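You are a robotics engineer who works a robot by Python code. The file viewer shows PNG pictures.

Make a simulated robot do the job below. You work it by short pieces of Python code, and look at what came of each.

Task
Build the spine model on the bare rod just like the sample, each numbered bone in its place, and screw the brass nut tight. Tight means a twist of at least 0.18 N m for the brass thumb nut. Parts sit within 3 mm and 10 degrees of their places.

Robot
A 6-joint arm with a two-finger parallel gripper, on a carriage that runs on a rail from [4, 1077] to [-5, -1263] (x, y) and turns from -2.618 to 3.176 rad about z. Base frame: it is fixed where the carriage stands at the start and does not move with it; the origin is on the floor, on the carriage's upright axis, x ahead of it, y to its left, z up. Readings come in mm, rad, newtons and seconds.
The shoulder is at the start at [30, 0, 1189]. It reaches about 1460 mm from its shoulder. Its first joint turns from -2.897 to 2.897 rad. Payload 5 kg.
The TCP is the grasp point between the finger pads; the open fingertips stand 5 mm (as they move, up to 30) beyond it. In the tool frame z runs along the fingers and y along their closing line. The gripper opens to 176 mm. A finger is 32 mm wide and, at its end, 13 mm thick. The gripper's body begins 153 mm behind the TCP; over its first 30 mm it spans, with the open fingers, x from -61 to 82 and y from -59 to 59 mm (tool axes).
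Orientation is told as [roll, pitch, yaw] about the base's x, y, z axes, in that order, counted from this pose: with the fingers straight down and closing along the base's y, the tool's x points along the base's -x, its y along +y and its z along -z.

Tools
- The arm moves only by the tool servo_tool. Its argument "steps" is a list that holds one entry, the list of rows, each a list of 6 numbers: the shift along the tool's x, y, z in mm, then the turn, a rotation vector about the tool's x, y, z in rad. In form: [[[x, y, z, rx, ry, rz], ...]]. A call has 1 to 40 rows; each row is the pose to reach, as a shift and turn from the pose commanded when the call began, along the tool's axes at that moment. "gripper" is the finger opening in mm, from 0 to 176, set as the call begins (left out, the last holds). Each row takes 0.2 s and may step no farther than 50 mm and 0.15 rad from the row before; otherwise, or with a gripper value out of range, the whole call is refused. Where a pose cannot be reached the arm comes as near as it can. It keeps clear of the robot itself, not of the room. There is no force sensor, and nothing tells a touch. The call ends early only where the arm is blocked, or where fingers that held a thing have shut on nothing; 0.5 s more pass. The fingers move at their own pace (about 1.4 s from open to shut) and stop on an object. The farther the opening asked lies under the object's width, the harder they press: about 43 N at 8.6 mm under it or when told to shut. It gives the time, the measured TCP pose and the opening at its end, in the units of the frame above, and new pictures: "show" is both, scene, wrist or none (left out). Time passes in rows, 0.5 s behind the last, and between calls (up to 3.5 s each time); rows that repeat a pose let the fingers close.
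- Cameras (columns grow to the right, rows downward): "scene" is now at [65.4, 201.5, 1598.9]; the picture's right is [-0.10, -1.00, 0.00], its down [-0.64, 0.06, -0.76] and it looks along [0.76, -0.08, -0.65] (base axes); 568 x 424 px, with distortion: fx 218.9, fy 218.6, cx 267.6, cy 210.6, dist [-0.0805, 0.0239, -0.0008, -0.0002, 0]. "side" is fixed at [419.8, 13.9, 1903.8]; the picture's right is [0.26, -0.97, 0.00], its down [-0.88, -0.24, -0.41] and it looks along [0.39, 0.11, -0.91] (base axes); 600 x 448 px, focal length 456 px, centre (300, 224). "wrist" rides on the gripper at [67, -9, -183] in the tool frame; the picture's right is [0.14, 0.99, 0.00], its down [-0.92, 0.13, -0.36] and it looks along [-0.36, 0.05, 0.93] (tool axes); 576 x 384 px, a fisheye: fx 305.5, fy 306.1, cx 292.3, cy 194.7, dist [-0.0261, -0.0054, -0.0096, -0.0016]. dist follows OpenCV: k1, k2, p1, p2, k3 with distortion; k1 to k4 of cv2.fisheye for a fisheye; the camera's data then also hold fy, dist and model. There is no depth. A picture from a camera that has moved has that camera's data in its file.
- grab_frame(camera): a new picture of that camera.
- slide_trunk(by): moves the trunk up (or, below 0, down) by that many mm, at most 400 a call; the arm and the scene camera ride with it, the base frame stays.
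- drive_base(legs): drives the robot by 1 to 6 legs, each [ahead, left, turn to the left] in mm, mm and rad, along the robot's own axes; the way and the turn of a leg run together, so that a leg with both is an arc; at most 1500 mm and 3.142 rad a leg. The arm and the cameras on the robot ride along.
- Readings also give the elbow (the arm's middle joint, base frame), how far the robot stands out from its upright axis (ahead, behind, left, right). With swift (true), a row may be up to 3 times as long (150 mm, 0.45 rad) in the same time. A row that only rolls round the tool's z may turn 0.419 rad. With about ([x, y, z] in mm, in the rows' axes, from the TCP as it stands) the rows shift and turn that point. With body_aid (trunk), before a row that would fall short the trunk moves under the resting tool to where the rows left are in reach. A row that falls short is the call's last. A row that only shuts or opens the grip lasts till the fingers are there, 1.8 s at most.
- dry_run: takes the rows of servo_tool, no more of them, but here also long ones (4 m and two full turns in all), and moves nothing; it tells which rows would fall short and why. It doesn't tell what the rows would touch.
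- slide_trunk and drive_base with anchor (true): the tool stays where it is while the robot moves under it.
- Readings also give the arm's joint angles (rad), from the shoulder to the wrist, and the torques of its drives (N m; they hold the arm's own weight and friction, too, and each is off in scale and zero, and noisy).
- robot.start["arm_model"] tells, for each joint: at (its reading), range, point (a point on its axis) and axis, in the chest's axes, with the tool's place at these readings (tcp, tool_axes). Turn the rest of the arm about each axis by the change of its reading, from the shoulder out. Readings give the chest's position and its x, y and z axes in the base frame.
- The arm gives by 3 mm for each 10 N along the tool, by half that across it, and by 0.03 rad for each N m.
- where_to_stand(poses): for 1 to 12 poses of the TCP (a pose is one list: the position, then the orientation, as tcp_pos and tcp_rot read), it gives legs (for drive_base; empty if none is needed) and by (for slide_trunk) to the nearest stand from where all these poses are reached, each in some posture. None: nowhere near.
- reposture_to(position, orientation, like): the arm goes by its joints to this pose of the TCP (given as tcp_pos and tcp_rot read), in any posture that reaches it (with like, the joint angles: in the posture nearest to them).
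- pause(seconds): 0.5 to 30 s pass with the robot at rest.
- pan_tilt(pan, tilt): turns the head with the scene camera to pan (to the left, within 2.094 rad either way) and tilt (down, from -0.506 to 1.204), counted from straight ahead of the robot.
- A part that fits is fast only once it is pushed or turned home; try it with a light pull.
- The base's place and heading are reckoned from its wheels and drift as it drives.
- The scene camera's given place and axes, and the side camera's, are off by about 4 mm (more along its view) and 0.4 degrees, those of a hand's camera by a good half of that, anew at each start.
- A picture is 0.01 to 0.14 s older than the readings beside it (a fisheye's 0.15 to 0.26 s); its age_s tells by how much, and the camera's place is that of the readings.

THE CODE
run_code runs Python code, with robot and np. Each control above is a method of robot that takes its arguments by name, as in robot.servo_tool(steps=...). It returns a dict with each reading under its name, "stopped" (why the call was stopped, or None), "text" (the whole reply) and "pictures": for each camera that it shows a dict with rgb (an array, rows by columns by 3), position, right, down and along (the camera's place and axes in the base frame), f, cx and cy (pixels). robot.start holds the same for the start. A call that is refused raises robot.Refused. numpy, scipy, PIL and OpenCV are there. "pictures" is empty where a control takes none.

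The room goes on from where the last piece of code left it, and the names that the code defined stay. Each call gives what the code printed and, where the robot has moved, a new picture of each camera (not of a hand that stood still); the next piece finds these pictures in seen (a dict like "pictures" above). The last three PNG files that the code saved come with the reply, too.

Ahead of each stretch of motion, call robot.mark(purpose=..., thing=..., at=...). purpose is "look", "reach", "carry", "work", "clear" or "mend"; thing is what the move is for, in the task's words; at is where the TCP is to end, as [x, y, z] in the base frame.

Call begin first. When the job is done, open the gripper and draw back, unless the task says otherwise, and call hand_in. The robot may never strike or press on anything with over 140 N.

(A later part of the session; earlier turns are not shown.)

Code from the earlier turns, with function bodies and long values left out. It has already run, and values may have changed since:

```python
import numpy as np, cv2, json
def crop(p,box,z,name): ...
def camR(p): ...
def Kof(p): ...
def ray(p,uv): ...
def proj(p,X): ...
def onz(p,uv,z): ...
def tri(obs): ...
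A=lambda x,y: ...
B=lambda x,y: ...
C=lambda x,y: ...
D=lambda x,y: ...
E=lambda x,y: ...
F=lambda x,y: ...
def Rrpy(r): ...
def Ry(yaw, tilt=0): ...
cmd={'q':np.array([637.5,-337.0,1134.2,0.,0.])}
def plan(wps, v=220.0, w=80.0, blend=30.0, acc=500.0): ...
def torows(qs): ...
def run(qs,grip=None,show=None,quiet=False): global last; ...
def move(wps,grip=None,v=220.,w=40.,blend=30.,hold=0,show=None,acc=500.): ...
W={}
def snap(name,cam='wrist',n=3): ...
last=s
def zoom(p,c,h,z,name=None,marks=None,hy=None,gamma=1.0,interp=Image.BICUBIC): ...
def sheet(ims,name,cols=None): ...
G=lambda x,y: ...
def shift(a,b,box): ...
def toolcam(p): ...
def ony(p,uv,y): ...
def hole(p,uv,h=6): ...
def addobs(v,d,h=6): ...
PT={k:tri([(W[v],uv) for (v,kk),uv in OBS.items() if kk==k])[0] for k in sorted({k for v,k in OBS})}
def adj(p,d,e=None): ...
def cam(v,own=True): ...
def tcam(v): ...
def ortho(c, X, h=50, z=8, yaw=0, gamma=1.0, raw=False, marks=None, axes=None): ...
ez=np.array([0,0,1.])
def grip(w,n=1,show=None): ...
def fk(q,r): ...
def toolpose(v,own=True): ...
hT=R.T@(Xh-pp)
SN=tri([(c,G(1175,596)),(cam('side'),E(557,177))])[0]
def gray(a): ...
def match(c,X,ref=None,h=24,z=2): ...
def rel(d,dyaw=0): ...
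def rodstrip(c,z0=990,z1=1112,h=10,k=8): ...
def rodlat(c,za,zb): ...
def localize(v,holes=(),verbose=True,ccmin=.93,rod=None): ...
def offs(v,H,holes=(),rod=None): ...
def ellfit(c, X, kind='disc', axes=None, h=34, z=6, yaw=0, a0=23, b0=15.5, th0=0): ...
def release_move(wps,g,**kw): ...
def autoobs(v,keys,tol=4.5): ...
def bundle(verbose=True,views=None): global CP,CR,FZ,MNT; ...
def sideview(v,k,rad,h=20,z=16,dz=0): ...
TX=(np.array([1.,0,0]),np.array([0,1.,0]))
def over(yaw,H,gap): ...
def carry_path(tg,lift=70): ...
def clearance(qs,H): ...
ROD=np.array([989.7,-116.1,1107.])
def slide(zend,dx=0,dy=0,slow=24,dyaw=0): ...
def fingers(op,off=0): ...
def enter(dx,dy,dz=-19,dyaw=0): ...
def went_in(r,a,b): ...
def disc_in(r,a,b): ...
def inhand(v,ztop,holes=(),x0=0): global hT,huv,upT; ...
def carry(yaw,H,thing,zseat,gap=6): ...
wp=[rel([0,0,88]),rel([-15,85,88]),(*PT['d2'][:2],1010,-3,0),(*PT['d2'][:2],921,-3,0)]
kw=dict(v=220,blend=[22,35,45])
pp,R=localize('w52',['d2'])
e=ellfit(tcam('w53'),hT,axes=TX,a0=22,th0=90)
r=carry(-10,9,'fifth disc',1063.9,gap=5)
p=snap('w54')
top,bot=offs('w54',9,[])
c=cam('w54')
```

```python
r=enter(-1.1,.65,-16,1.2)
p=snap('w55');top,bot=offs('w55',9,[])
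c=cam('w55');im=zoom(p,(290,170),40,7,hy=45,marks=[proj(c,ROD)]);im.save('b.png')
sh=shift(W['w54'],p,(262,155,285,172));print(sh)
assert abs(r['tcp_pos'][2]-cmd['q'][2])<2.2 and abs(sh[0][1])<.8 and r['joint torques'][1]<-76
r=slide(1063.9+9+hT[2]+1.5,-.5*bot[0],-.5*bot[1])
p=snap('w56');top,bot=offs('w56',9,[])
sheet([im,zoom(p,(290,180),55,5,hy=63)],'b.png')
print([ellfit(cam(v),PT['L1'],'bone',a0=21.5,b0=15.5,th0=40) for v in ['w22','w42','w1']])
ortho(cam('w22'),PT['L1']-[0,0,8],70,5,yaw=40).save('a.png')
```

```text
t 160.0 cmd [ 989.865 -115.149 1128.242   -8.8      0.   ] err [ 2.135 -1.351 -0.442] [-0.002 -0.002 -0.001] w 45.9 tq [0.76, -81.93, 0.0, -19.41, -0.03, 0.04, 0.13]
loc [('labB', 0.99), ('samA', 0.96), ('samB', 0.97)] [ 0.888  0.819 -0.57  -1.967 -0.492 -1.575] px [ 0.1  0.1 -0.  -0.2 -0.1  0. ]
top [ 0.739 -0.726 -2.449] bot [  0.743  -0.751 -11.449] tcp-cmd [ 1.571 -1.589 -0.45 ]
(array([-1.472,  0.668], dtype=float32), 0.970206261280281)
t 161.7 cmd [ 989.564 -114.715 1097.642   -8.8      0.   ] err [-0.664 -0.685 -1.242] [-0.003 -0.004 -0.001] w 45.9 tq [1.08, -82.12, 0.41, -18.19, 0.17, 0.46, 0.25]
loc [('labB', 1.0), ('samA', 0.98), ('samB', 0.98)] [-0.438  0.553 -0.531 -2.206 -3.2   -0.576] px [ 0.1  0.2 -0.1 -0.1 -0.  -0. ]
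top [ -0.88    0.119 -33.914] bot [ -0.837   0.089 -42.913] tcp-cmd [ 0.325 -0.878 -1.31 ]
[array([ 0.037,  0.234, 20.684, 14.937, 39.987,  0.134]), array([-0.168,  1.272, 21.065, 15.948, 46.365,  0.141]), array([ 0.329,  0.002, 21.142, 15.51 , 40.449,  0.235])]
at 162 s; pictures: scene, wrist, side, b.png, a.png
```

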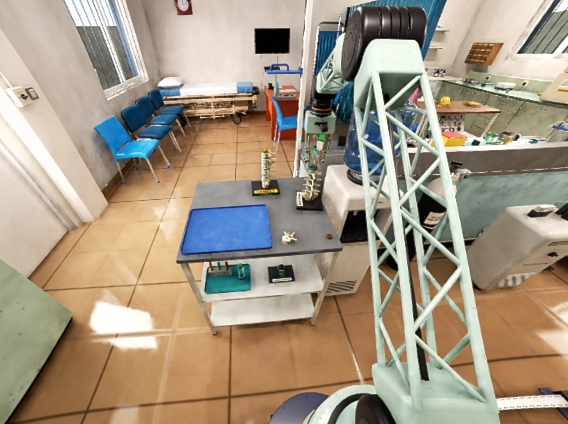

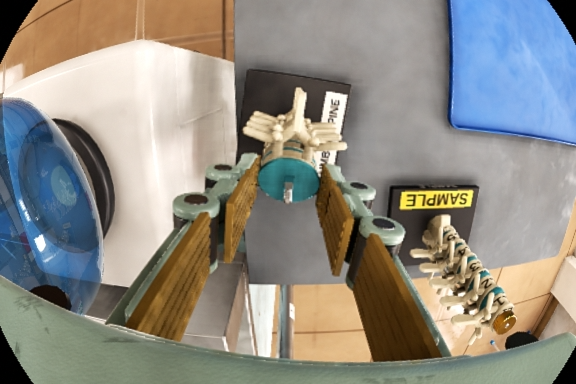

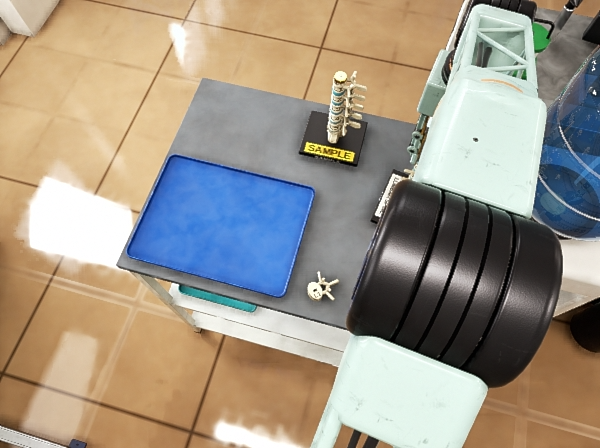

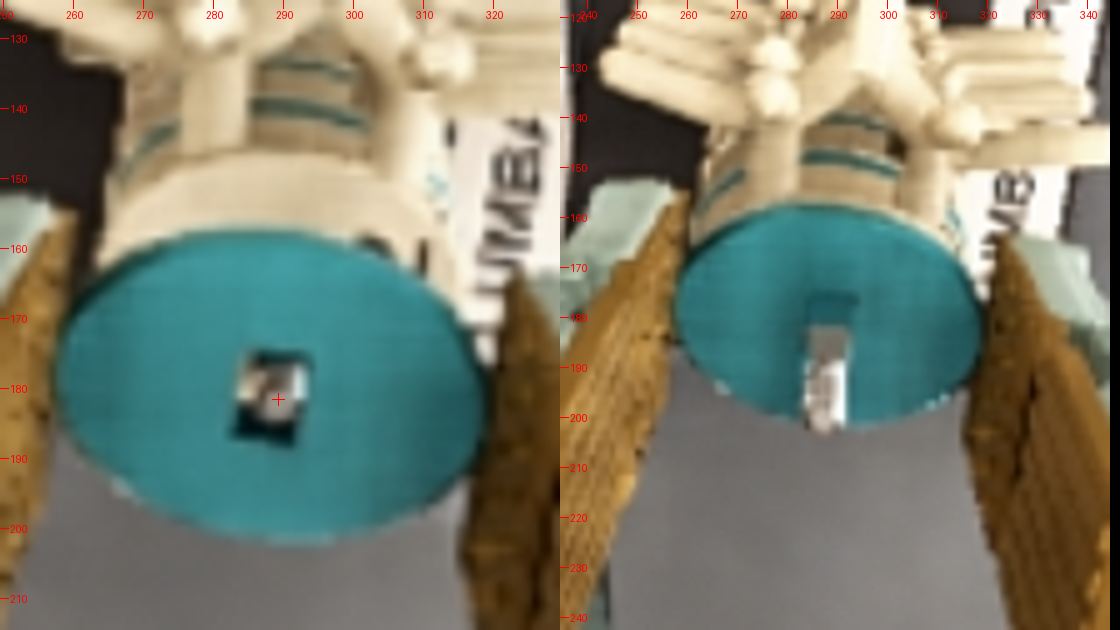

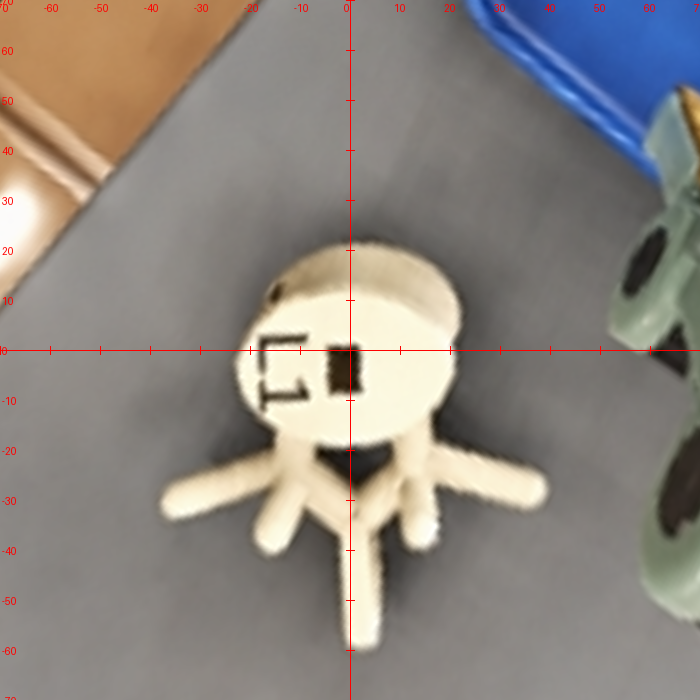

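```python
robot.mark(purpose='clear',thing='fifth disc',at=list(map(float,rel([0,0,70])[:3])))
r=grip(62)
robot.mark(purpose='reach',thing='bone L1',at=[710.2,54.1,895.])
r=move([rel([0,0,75]),(*PT['L1'][:2],1010,132.2,0),(*PT['L1'][:2],931,132.2,0)],v=230,w=42,blend=[25,55],hold=1)
p=snap('w57');snap('c57','scene');snap('s57','side')
pp,R=localize('w57',['L1']);c=cam('w57');print(pp-cmd['q'][:3])
print(ellfit(c,PT['L1'],'bone',a0=21,b0=15.5,th0=42))
ortho(c,PT['L1'],70,6,yaw=42.2).save('b.png');sheet([zoom(W['c57'],(310,180),30,10),zoom(W['s57'],(412,190),50,6)],'a.png')
```

```text
t 162.4 cmd [ 989.564 -114.715 1097.642   -8.8      0.   ] err [-0.764 -0.685 -1.142] [-0.002 -0.002 -0.001] w 62.1 tq [1.02, -81.83, -0.15, -19.7, 0.03, 0.08, 0.12]
t 167.7 cmd [710.227  54.136 931.    132.2     0.   ] err [-0.027 -0.536 -1.3  ] [-0.001 -0.001 -0.001] w 62.1 tq [1.06, -63.76, 0.33, -11.1, 0.11, 0.02, 0.16]
loc ['L1'] [-0.714 -0.833 -0.099 -0.819  1.452 -0.013] px [0.1 0. ]
[-1.844 -0.609 -1.075]
[ 0.204  0.073 20.732 15.11  42.984  0.161]
at 168 s; pictures: scene, wrist, side, b.png, a.png
```

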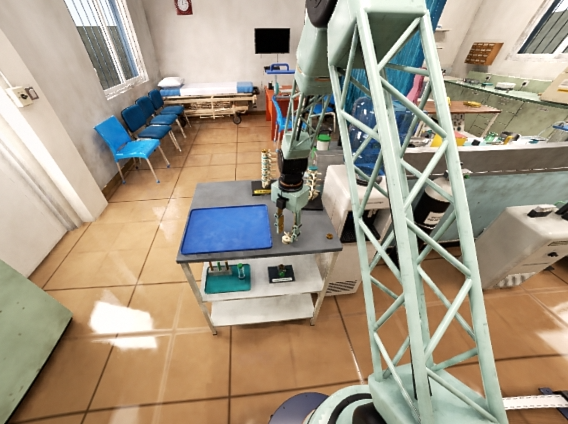

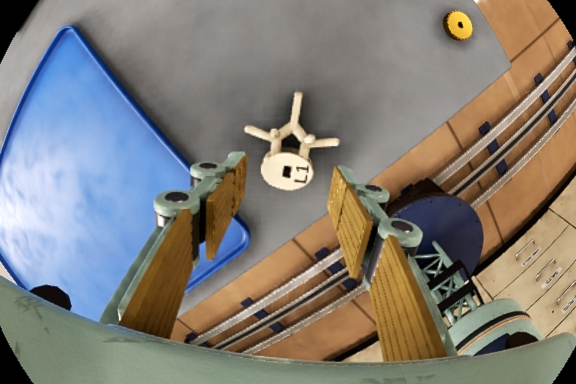

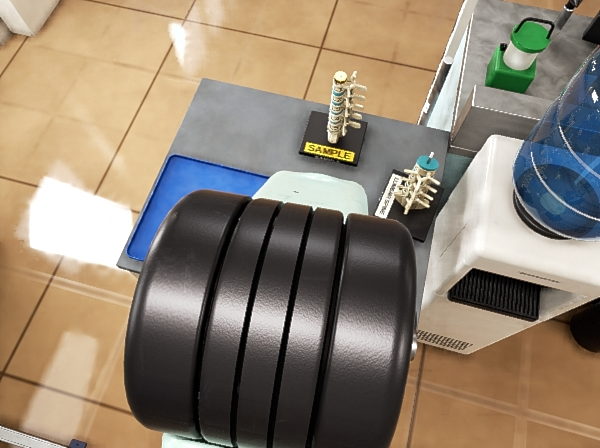

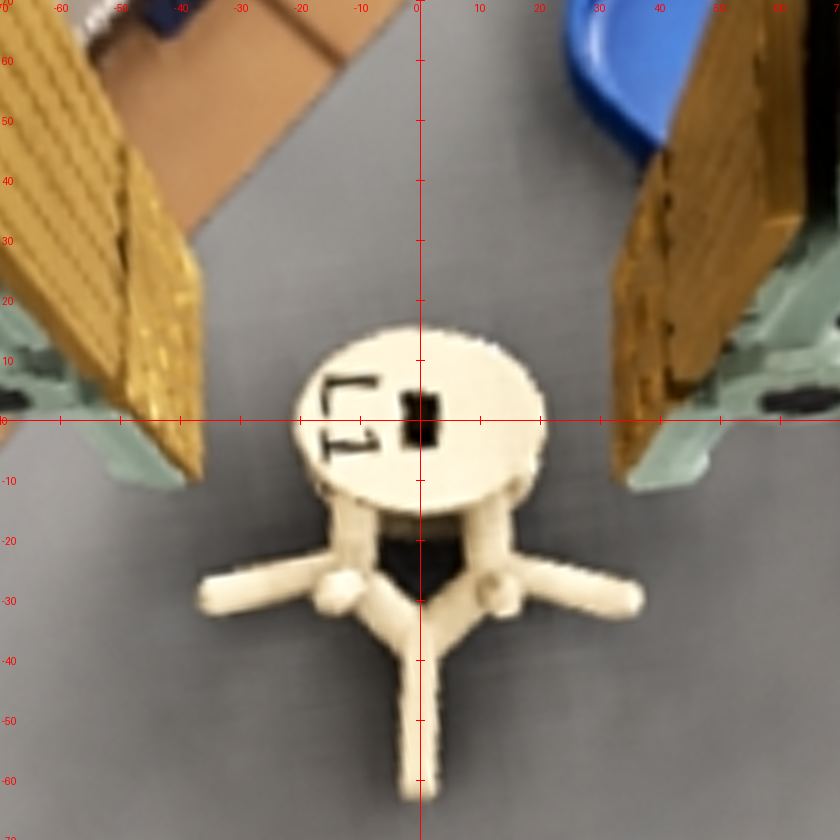

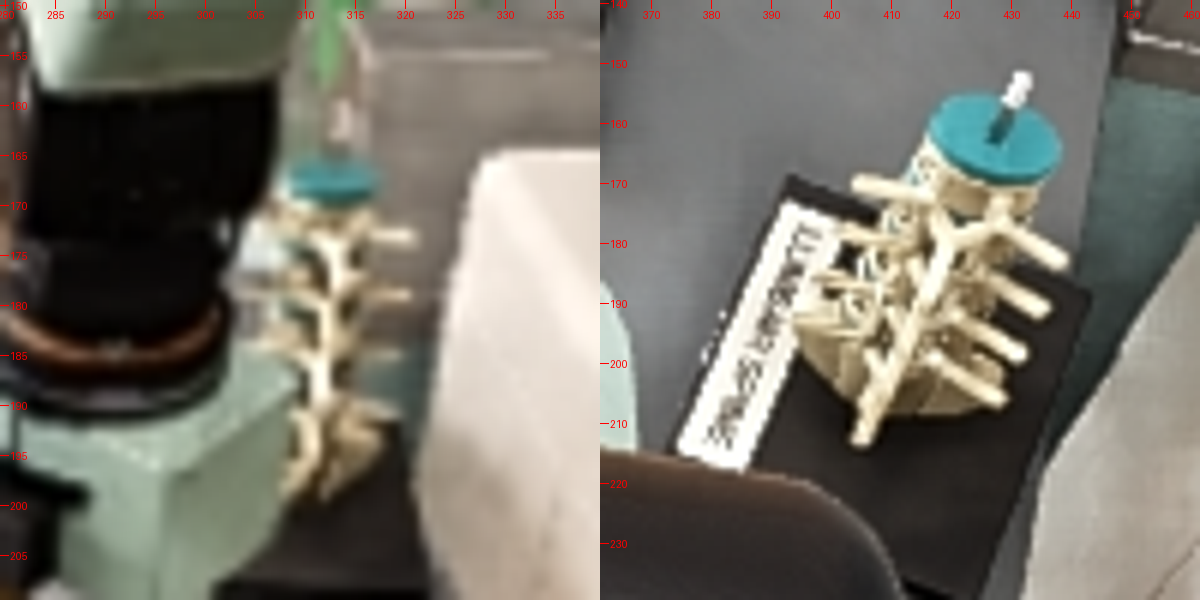

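```python
r=move([(711.0,54.5,895.5,132.1,0)],grip=57,v=50)
r=grip(26)
p=snap('w58');inhand('w58',881.4,['nut'])
e=ellfit(tcam('w58'),hT,'bone',axes=TX,a0=20.7,b0=15.2,th0=90);print(e)
assert 39<r['width']<45 and abs(e[4]-90)<5
r=carry(-10,23.6,'bone L1',1072.9)
p=snap('w59');top,bot=offs('w59',23.6,[])
print(hole(p,huv,13),shift(W['w58'],p,(268,172,312,200)))
c=cam('w59');zoom(p,(292,150),60,7,'b.png',hy=70,marks=[proj(c,[ROD,[*ROD[:2],1072.9]])])
```

```text
t 169.0 cmd [711.   54.5 895.5 132.1   0. ] err [ 0.   0.1 -1. ] [-0.001 -0.001  0.   ] w 57.3 tq [1.07, -66.16, 0.48, -9.1, 0.11, -0.05, 0.23]
t 170.0 cmd [711.   54.5 895.5 132.1   0. ] err [ 0.3  0.3 -0.1] [-0.001 -0.001  0.   ] w 41.9 tq [1.36, -64.96, 0.54, -9.6, 0.04, -0.01, 0.08]
loc ['nut'] [-1.294 -0.218 -0.017  0.55   0.277 -2.085] px [-0.  0.]
hole px [287.446 187.387] hT [-0.189 -0.538 13.869] up [ 0.002 -0.001 -1.   ]
[ 0.219  0.181 19.806 15.401 91.104  0.149]
[[120.0, 16.0], [102.0, 25.0], [81.0, 29.0], [59.0, 30.0], [37.0, 31.0], [17.0, 31.0], [2.0, 28.0], [1.0, 12.0], [1.0, 6.0]]
t 175.5 cmd [ 989.607 -115.538 1150.469  -10.       0.   ] err [ 0.093  0.238 -1.169] [-0.003  0.002 -0.002] w 41.9 tq [1.51, -81.03, 0.08, -20.04, 0.09, -0.02, 0.0]
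loc [('labB', 0.99), ('samA', 0.98), ('samB', 0.98)] [ 0.225  0.524 -0.365 -2.794 -2.378 -1.574] px [ 0.   0.1 -0.1 -0.  -0.   0. ]
top [ 0.015 -0.112 28.443] bot [ 0.03  -0.217  4.843] tcp-cmd [-0.002 -0.05  -1.16 ]
[287.623 187.584] (array([-0.154,  0.11 ], dtype=float32), 0.9010065230340056)
b.png origin 232 80 z 7
at 176 s; pictures: scene, wrist, side, b.png
```

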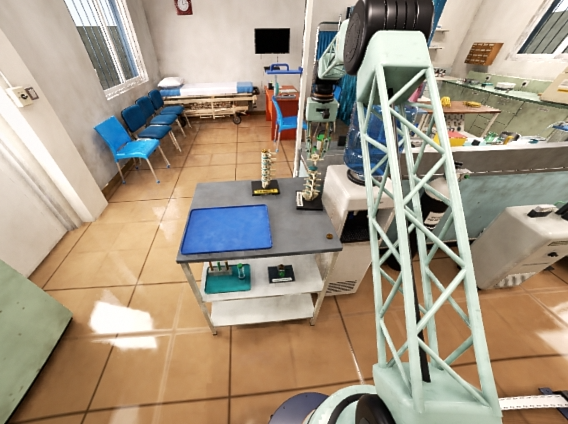

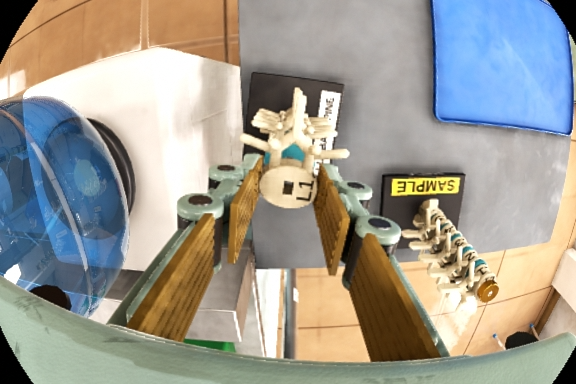

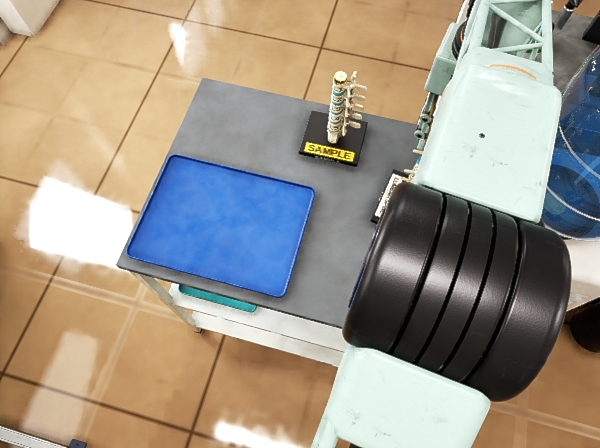

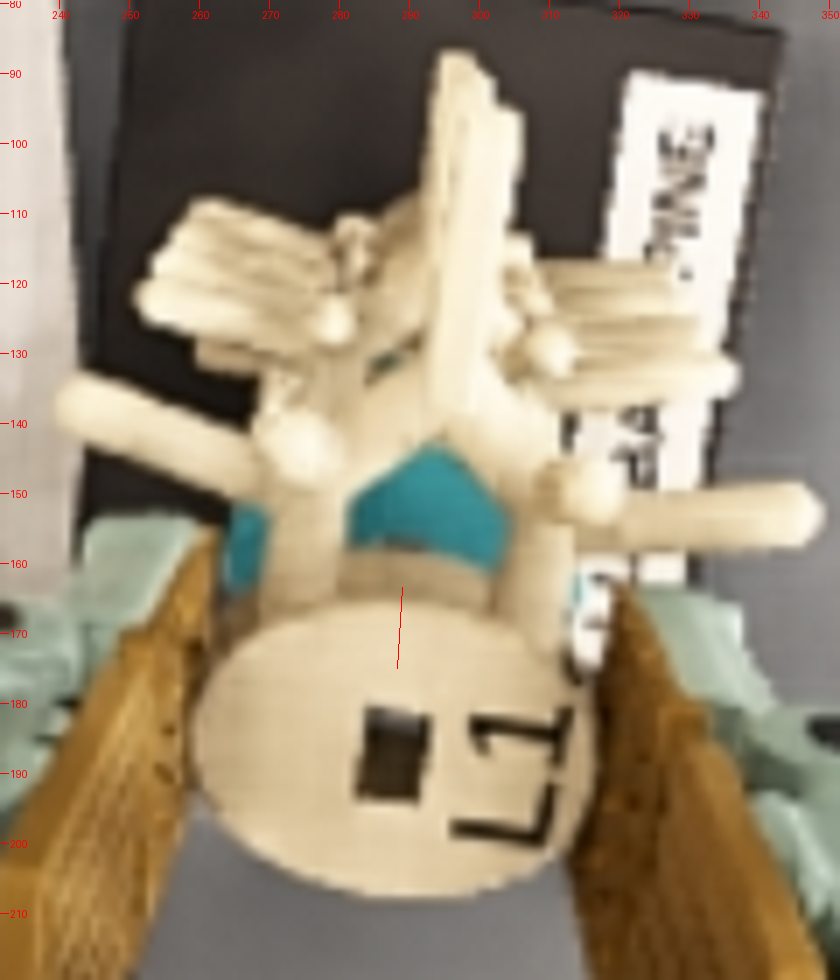

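```python
r=enter(0,.2,-18,.9)
p=snap('w60');top,bot=offs('w60',23.6,[])
assert went_in(r,'w59','w60')
r=slide(1072.9+23.6+hT[2]+.5,-.4*bot[0],-.4*bot[1])
p=snap('w61');top,bot=offs('w61',23.6,[])
c=cam('w61');zoom(p,(292,160),65,7,'b.png',hy=75,marks=[proj(c,ROD)])
snap('c61','scene');zoom(W['c61'],(290,175),45,10,'a.png')
sheet([ortho(cam('w57'),PT['nut'],20,12),ortho(cam('w58'),PT['nut'],20,12),ortho(cam('w16'),PT['nut'],20,12),sideview('w58','nut',15,z=12),sideview('w16','nut',15,z=12),ortho(cam('w61'),SN,20,12)],'c.png',3)
```

```text
t 176.9 cmd [ 989.642 -115.341 1132.469   -9.1      0.   ] err [-0.842  1.741  0.631] [-0.003  0.007  0.001] w 41.9 tq [1.64, -82.93, 0.52, -19.99, 0.08, -0.15, 0.18]
loc [('labB', 0.99), ('samA', 0.97), ('samB', 0.97)] [-1.058  0.366 -0.215 -4.121 -4.085 -0.124] px [-0.2  0.1 -0.1 -0.1  0.1  0.1]
top [-0.008  1.013 12.268] bot [  0.005   0.855 -11.332] tcp-cmd [0.134 0.893 0.664]
in-hand shift (array([ 0.072, -0.082], dtype=float32), 0.9943102705593583)
t 178.0 cmd [ 989.58  -115.677 1110.869   -9.1      0.   ] err [-0.38   0.677 -2.069] [-0.001  0.004  0.001] w 41.9 tq [1.21, -82.12, 0.55, -20.17, -0.22, -1.06, 0.16]
loc [('labB', 0.99), ('samA', 0.98), ('samB', 0.97)] [ 0.181  0.866 -1.464 -0.589 -6.284 -1.008] px [-0.   0.1  0.  -0.1 -0.   0.1]
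top [ -0.391  -0.471 -11.018] bot [ -0.337  -0.504 -34.618] tcp-cmd [-0.478 -0.233 -1.02 ]
b.png origin 227 85 z 7
a.png origin 245 130 z 10
at 178 s; pictures: scene, wrist, side, b.png, a.png, c.png
```

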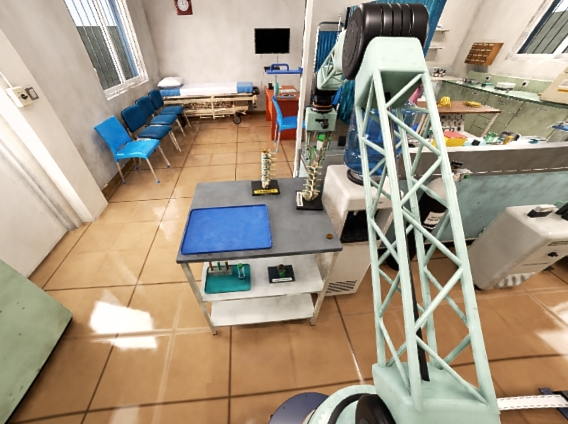

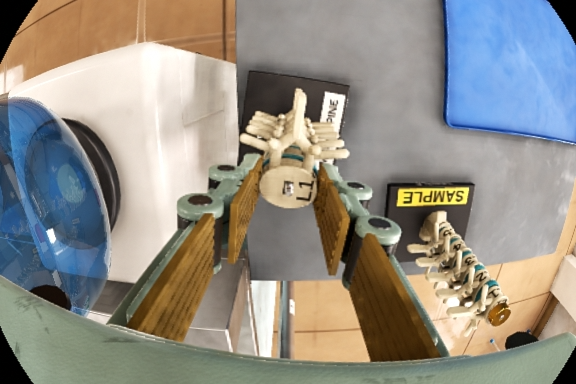

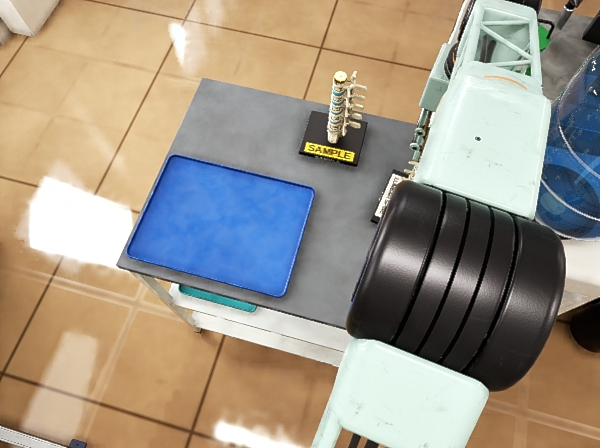

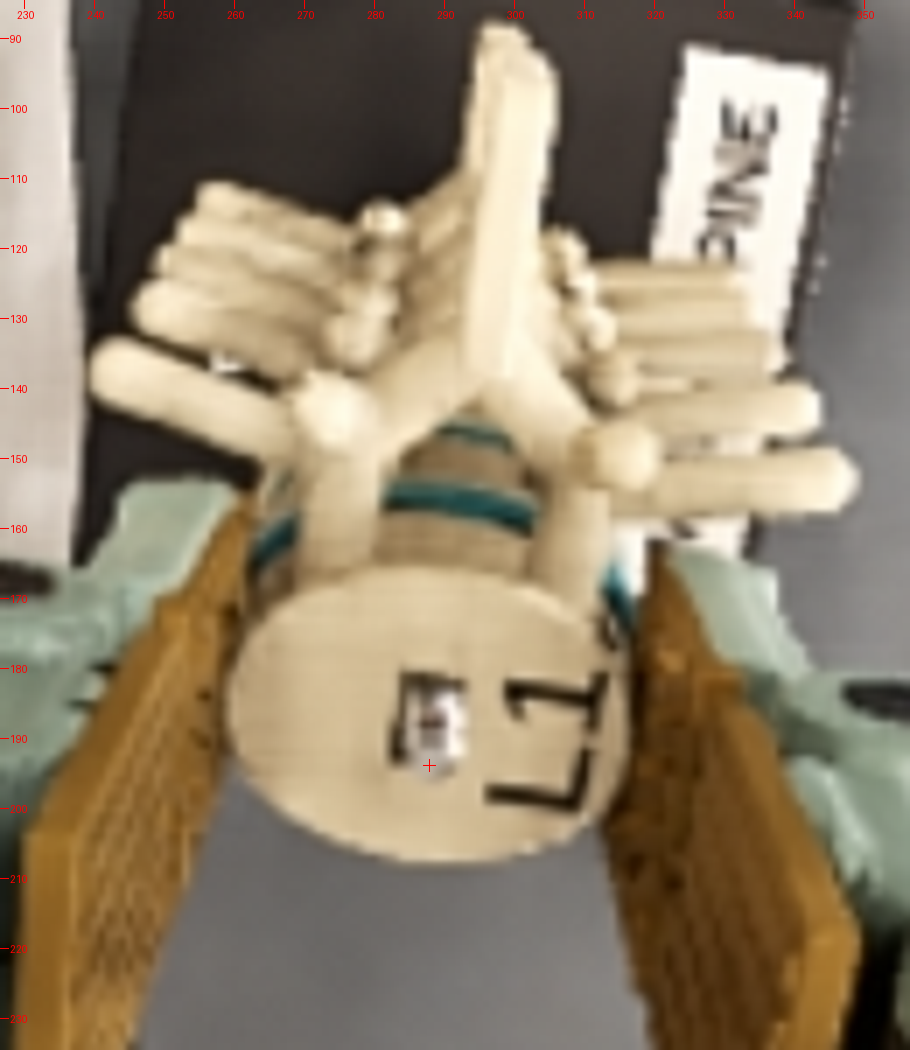

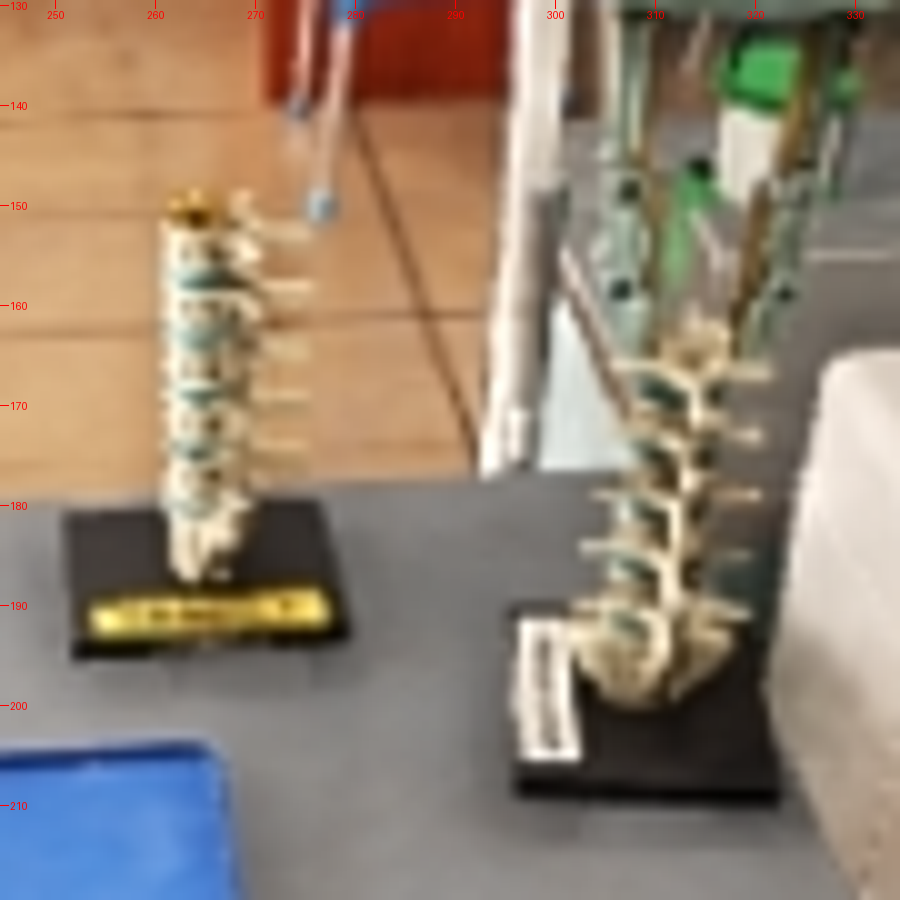

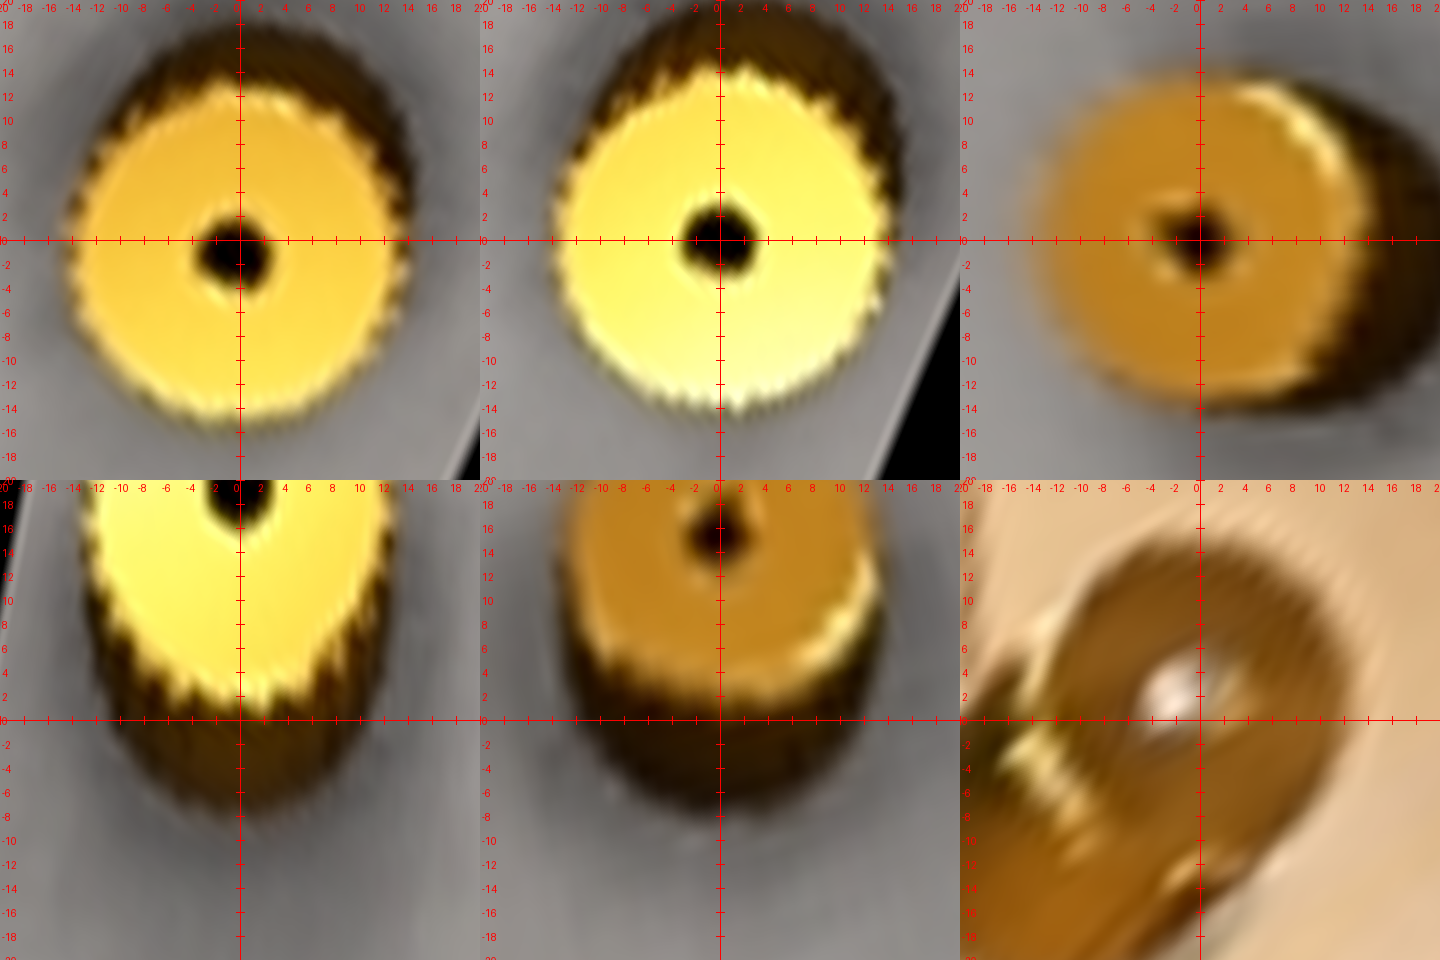

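```python
print(last['text'])
robot.mark(purpose='clear',thing='bone L1',at=list(map(float,rel([0,0,55])[:3])))
r=grip(56)
robot.mark(purpose='reach',thing='brass nut',at=[717.1,-148.7,891.])
r=move([rel([0,0,58]),rel([-110,-30,58],35),(*PT['nut'][:2],1000,75,0),(*PT['nut'][:2],922,75,0)],v=230,w=42,blend=[22,50,50],hold=1)
p=snap('w62');snap('c62','scene');snap('s62','side')
pp,R=localize('w62',['nut']);c=cam('w62');print(pp-cmd['q'][:3])
crop(p,(0,0,576,384),2.5,'a.png')
a=np.radians(42.1);lx=np.array([np.cos(a),np.sin(a),0]);ly=np.cross(ez,lx)
ims=[]
for v in ['w22','w23','w42','w43','w57','w58']:
    ims.append(ortho(cam(v),PT['L1']-ly*22+[0,0,2],28,8,yaw=42.1))
sheet(ims,'b.png',3)
```

```text
time: 178.0
tcp_pos: [989.2, -115.0, 1108.8]
tcp_rot: [-0.002, 0.004, -0.158]
width: 41.9
joint angles: [0.119, 0.846, 0.0, 1.127, -0.002, 1.169, 0.038]
joint torques: [1.21, -82.12, 0.55, -20.17, -0.22, -1.06, 0.16]
elbow: [543.3, -60.8, 1582.6]
joints allow a turn about the tool's z of: [2.967, -2.967]
trunk travel left (down, up): [-156.0, 194.0]
robot x, y, heading: [-3.5, 0.2, -0.002]
stands out: [1052.0, 247.0, 1308.0, 1493.0]
chest position: [-0.8, -0.1, 1188.3]
chest axes: [[1.0, 0.0, 0.0002], [0.0, 1.0, 0.0], [-0.0002, 0.0, 1.0]]
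head pan, tilt: [-0.098, 0.702]
t 178.8 cmd [ 989.58  -115.677 1110.869   -9.1      0.   ] err [-0.28   0.677 -2.069] [-0.001  0.006  0.001] w 56.2 tq [1.33, -82.86, 0.42, -19.44, 0.13, -0.13, 0.12]
t 183.0 cmd [ 717.121 -148.67   922.      75.       0.   ] err [ 0.179  1.57  -0.8  ] [ 0.001  0.001 -0.003] w 56.2 tq [0.84, -64.62, 0.25, -9.91, 0.09, -0.06, 0.17]
loc [('labB', 0.99), 'nut'] [ 0.297 -1.424 -0.591 -3.198  6.307  1.563] px [ 0.1 -0.1 -0.  -0.1]
[ 0.247  1.201 -1.705]
at 183 s; pictures: scene, wrist, side, a.png, b.png
```

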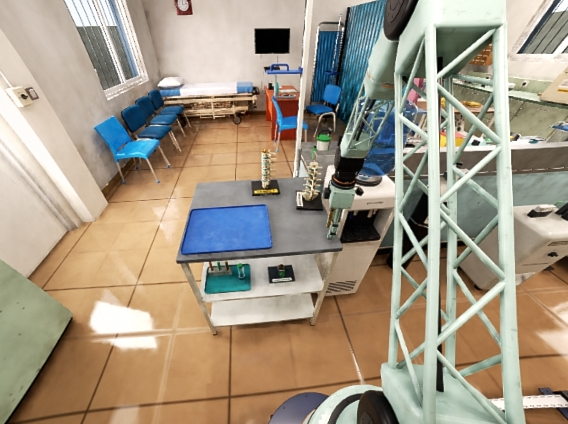

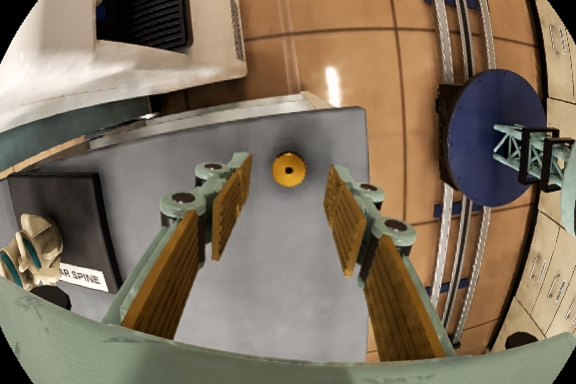

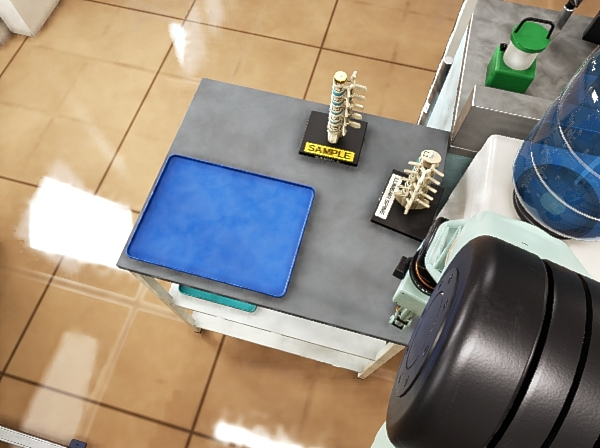

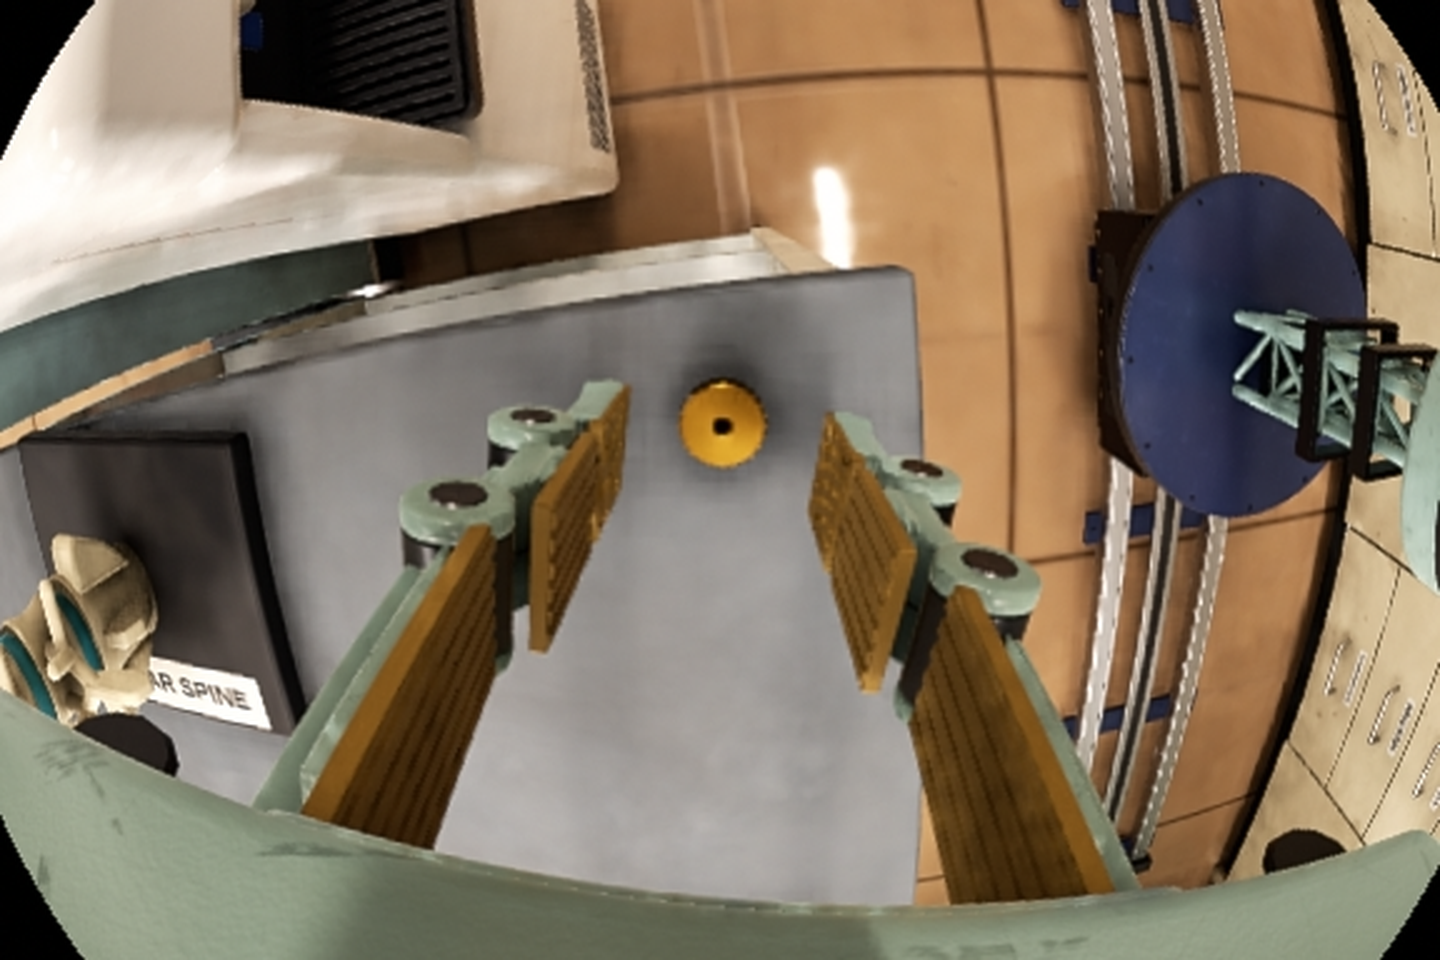

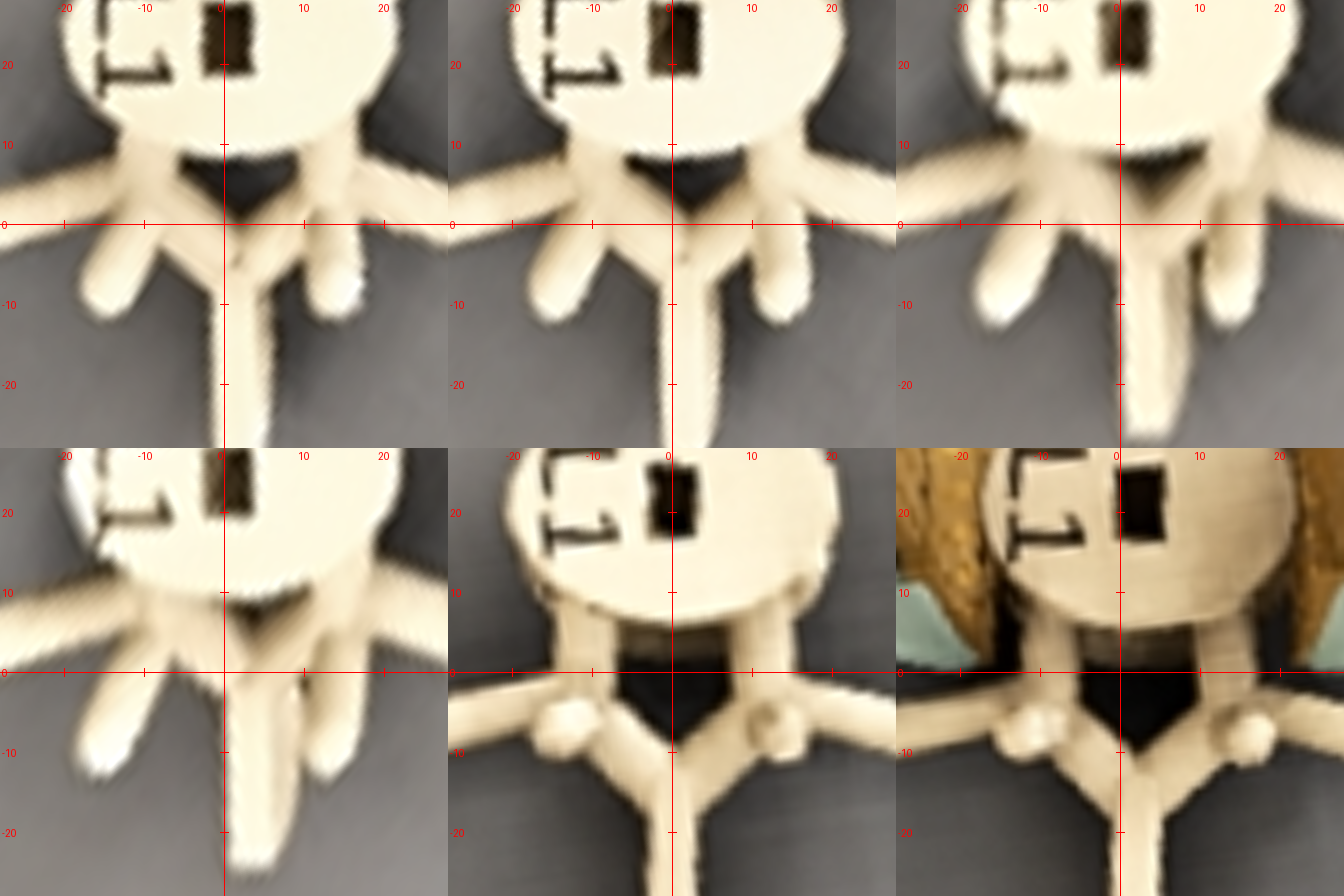

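```python
r=move([(717.0,-149.4,890,75,0)],grip=44,v=42)
r=grip(13)
p=snap('w63');inhand('w63',867.9,[])
assert 25<r['width']<31
tg=over(160,10,4)
print(robot.dry_run(steps=[torows(plan(carry_path(tg),v=230,w=42))])['text'])
r=carry(160,10,'brass nut',1101,gap=4)
print(r['text'])
p=snap('w64');top,bot=offs('w64',10,[])
c=cam('w64');sheet([zoom(W['w63'],(290,175),35,9,hy=40),zoom(p,(290,175),35,9,hy=40,marks=[proj(c,ROD),proj(c,[*ROD[:2],1096])])],'b.png')
crop(p,(0,0,576,384),2.5,'a.png')
```

```text
t 184.4 cmd [ 717.  -149.4  890.    75.     0. ] err [ 1.1  0.9 -0.1] [ 0.002  0.003 -0.003] w 44.4 tq [0.84, -67.29, 0.82, -9.63, 0.11, -0.16, 0.12]
t 185.4 cmd [ 717.  -149.4  890.    75.     0. ] err [1.1 1.  0.1] [ 0.002  0.003 -0.003] w 26.5 tq [1.34, -67.28, 0.56, -10.07, -0.01, -0.05, 0.07]
loc [('labB', 0.98)] [-0.159  0.707 -0.479 -1.54   5.19   0.278] px [ 0.1 -0.1]
hole px [288.649 183.685] hT [-0.151  0.2   21.827] up [ 0.004  0.006 -1.   ]
every row is in reach
[[128.0, 2.0], [106.0, 17.0], [79.0, 26.0], [49.0, 28.0], [22.0, 29.0], [2.0, 26.0], [0.0, 10.0], [0.0, 4.0]]
t 189.7 cmd [ 989.911 -115.964 1142.827  160.       0.   ] err [-1.511  0.764  0.573] [-0.002 -0.002 -0.002] w 26.5 tq [1.09, -82.09, 1.18, -19.94, -0.03, -0.04, 0.13]
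time: 189.7
tcp_pos: [988.4, -115.2, 1143.4]
tcp_rot: [0.001, 0.002, 2.791]
width: 26.5
joint angles: [0.12, 0.826, 0.0, 1.094, 0.0, 1.22, -2.911]
joint torques: [1.09, -82.09, 1.18, -19.94, -0.03, -0.04, 0.13]
elbow: [532.8, -60.3, 1597.6]
joints allow a turn about the tool's z of: [5.934, 0.0]
trunk travel left (down, up): [-156.0, 194.0]
robot x, y, heading: [-3.5, 0.2, -0.002]
stands out: [1075.0, 247.0, 1308.0, 1493.0]
chest position: [-0.6, -0.1, 1188.3]
chest axes: [[1.0, 0.0, 0.0], [0.0, 1.0, 0.0], [0.0, 0.0, 1.0]]
head pan, tilt: [-0.098, 0.702]
loc [('labA', 0.99), ('samA', 0.95)] [-0.519  0.156 -0.806 -2.483  4.47   0.447] px [ 0.2  0.1 -0.1  0. ]
top [-1.148  0.102 15.288] bot [-1.158  0.06   5.288] tcp-cmd [-1.073  0.385  1.287]
at 190 s; pictures: scene, wrist, side, b.png, a.png
```

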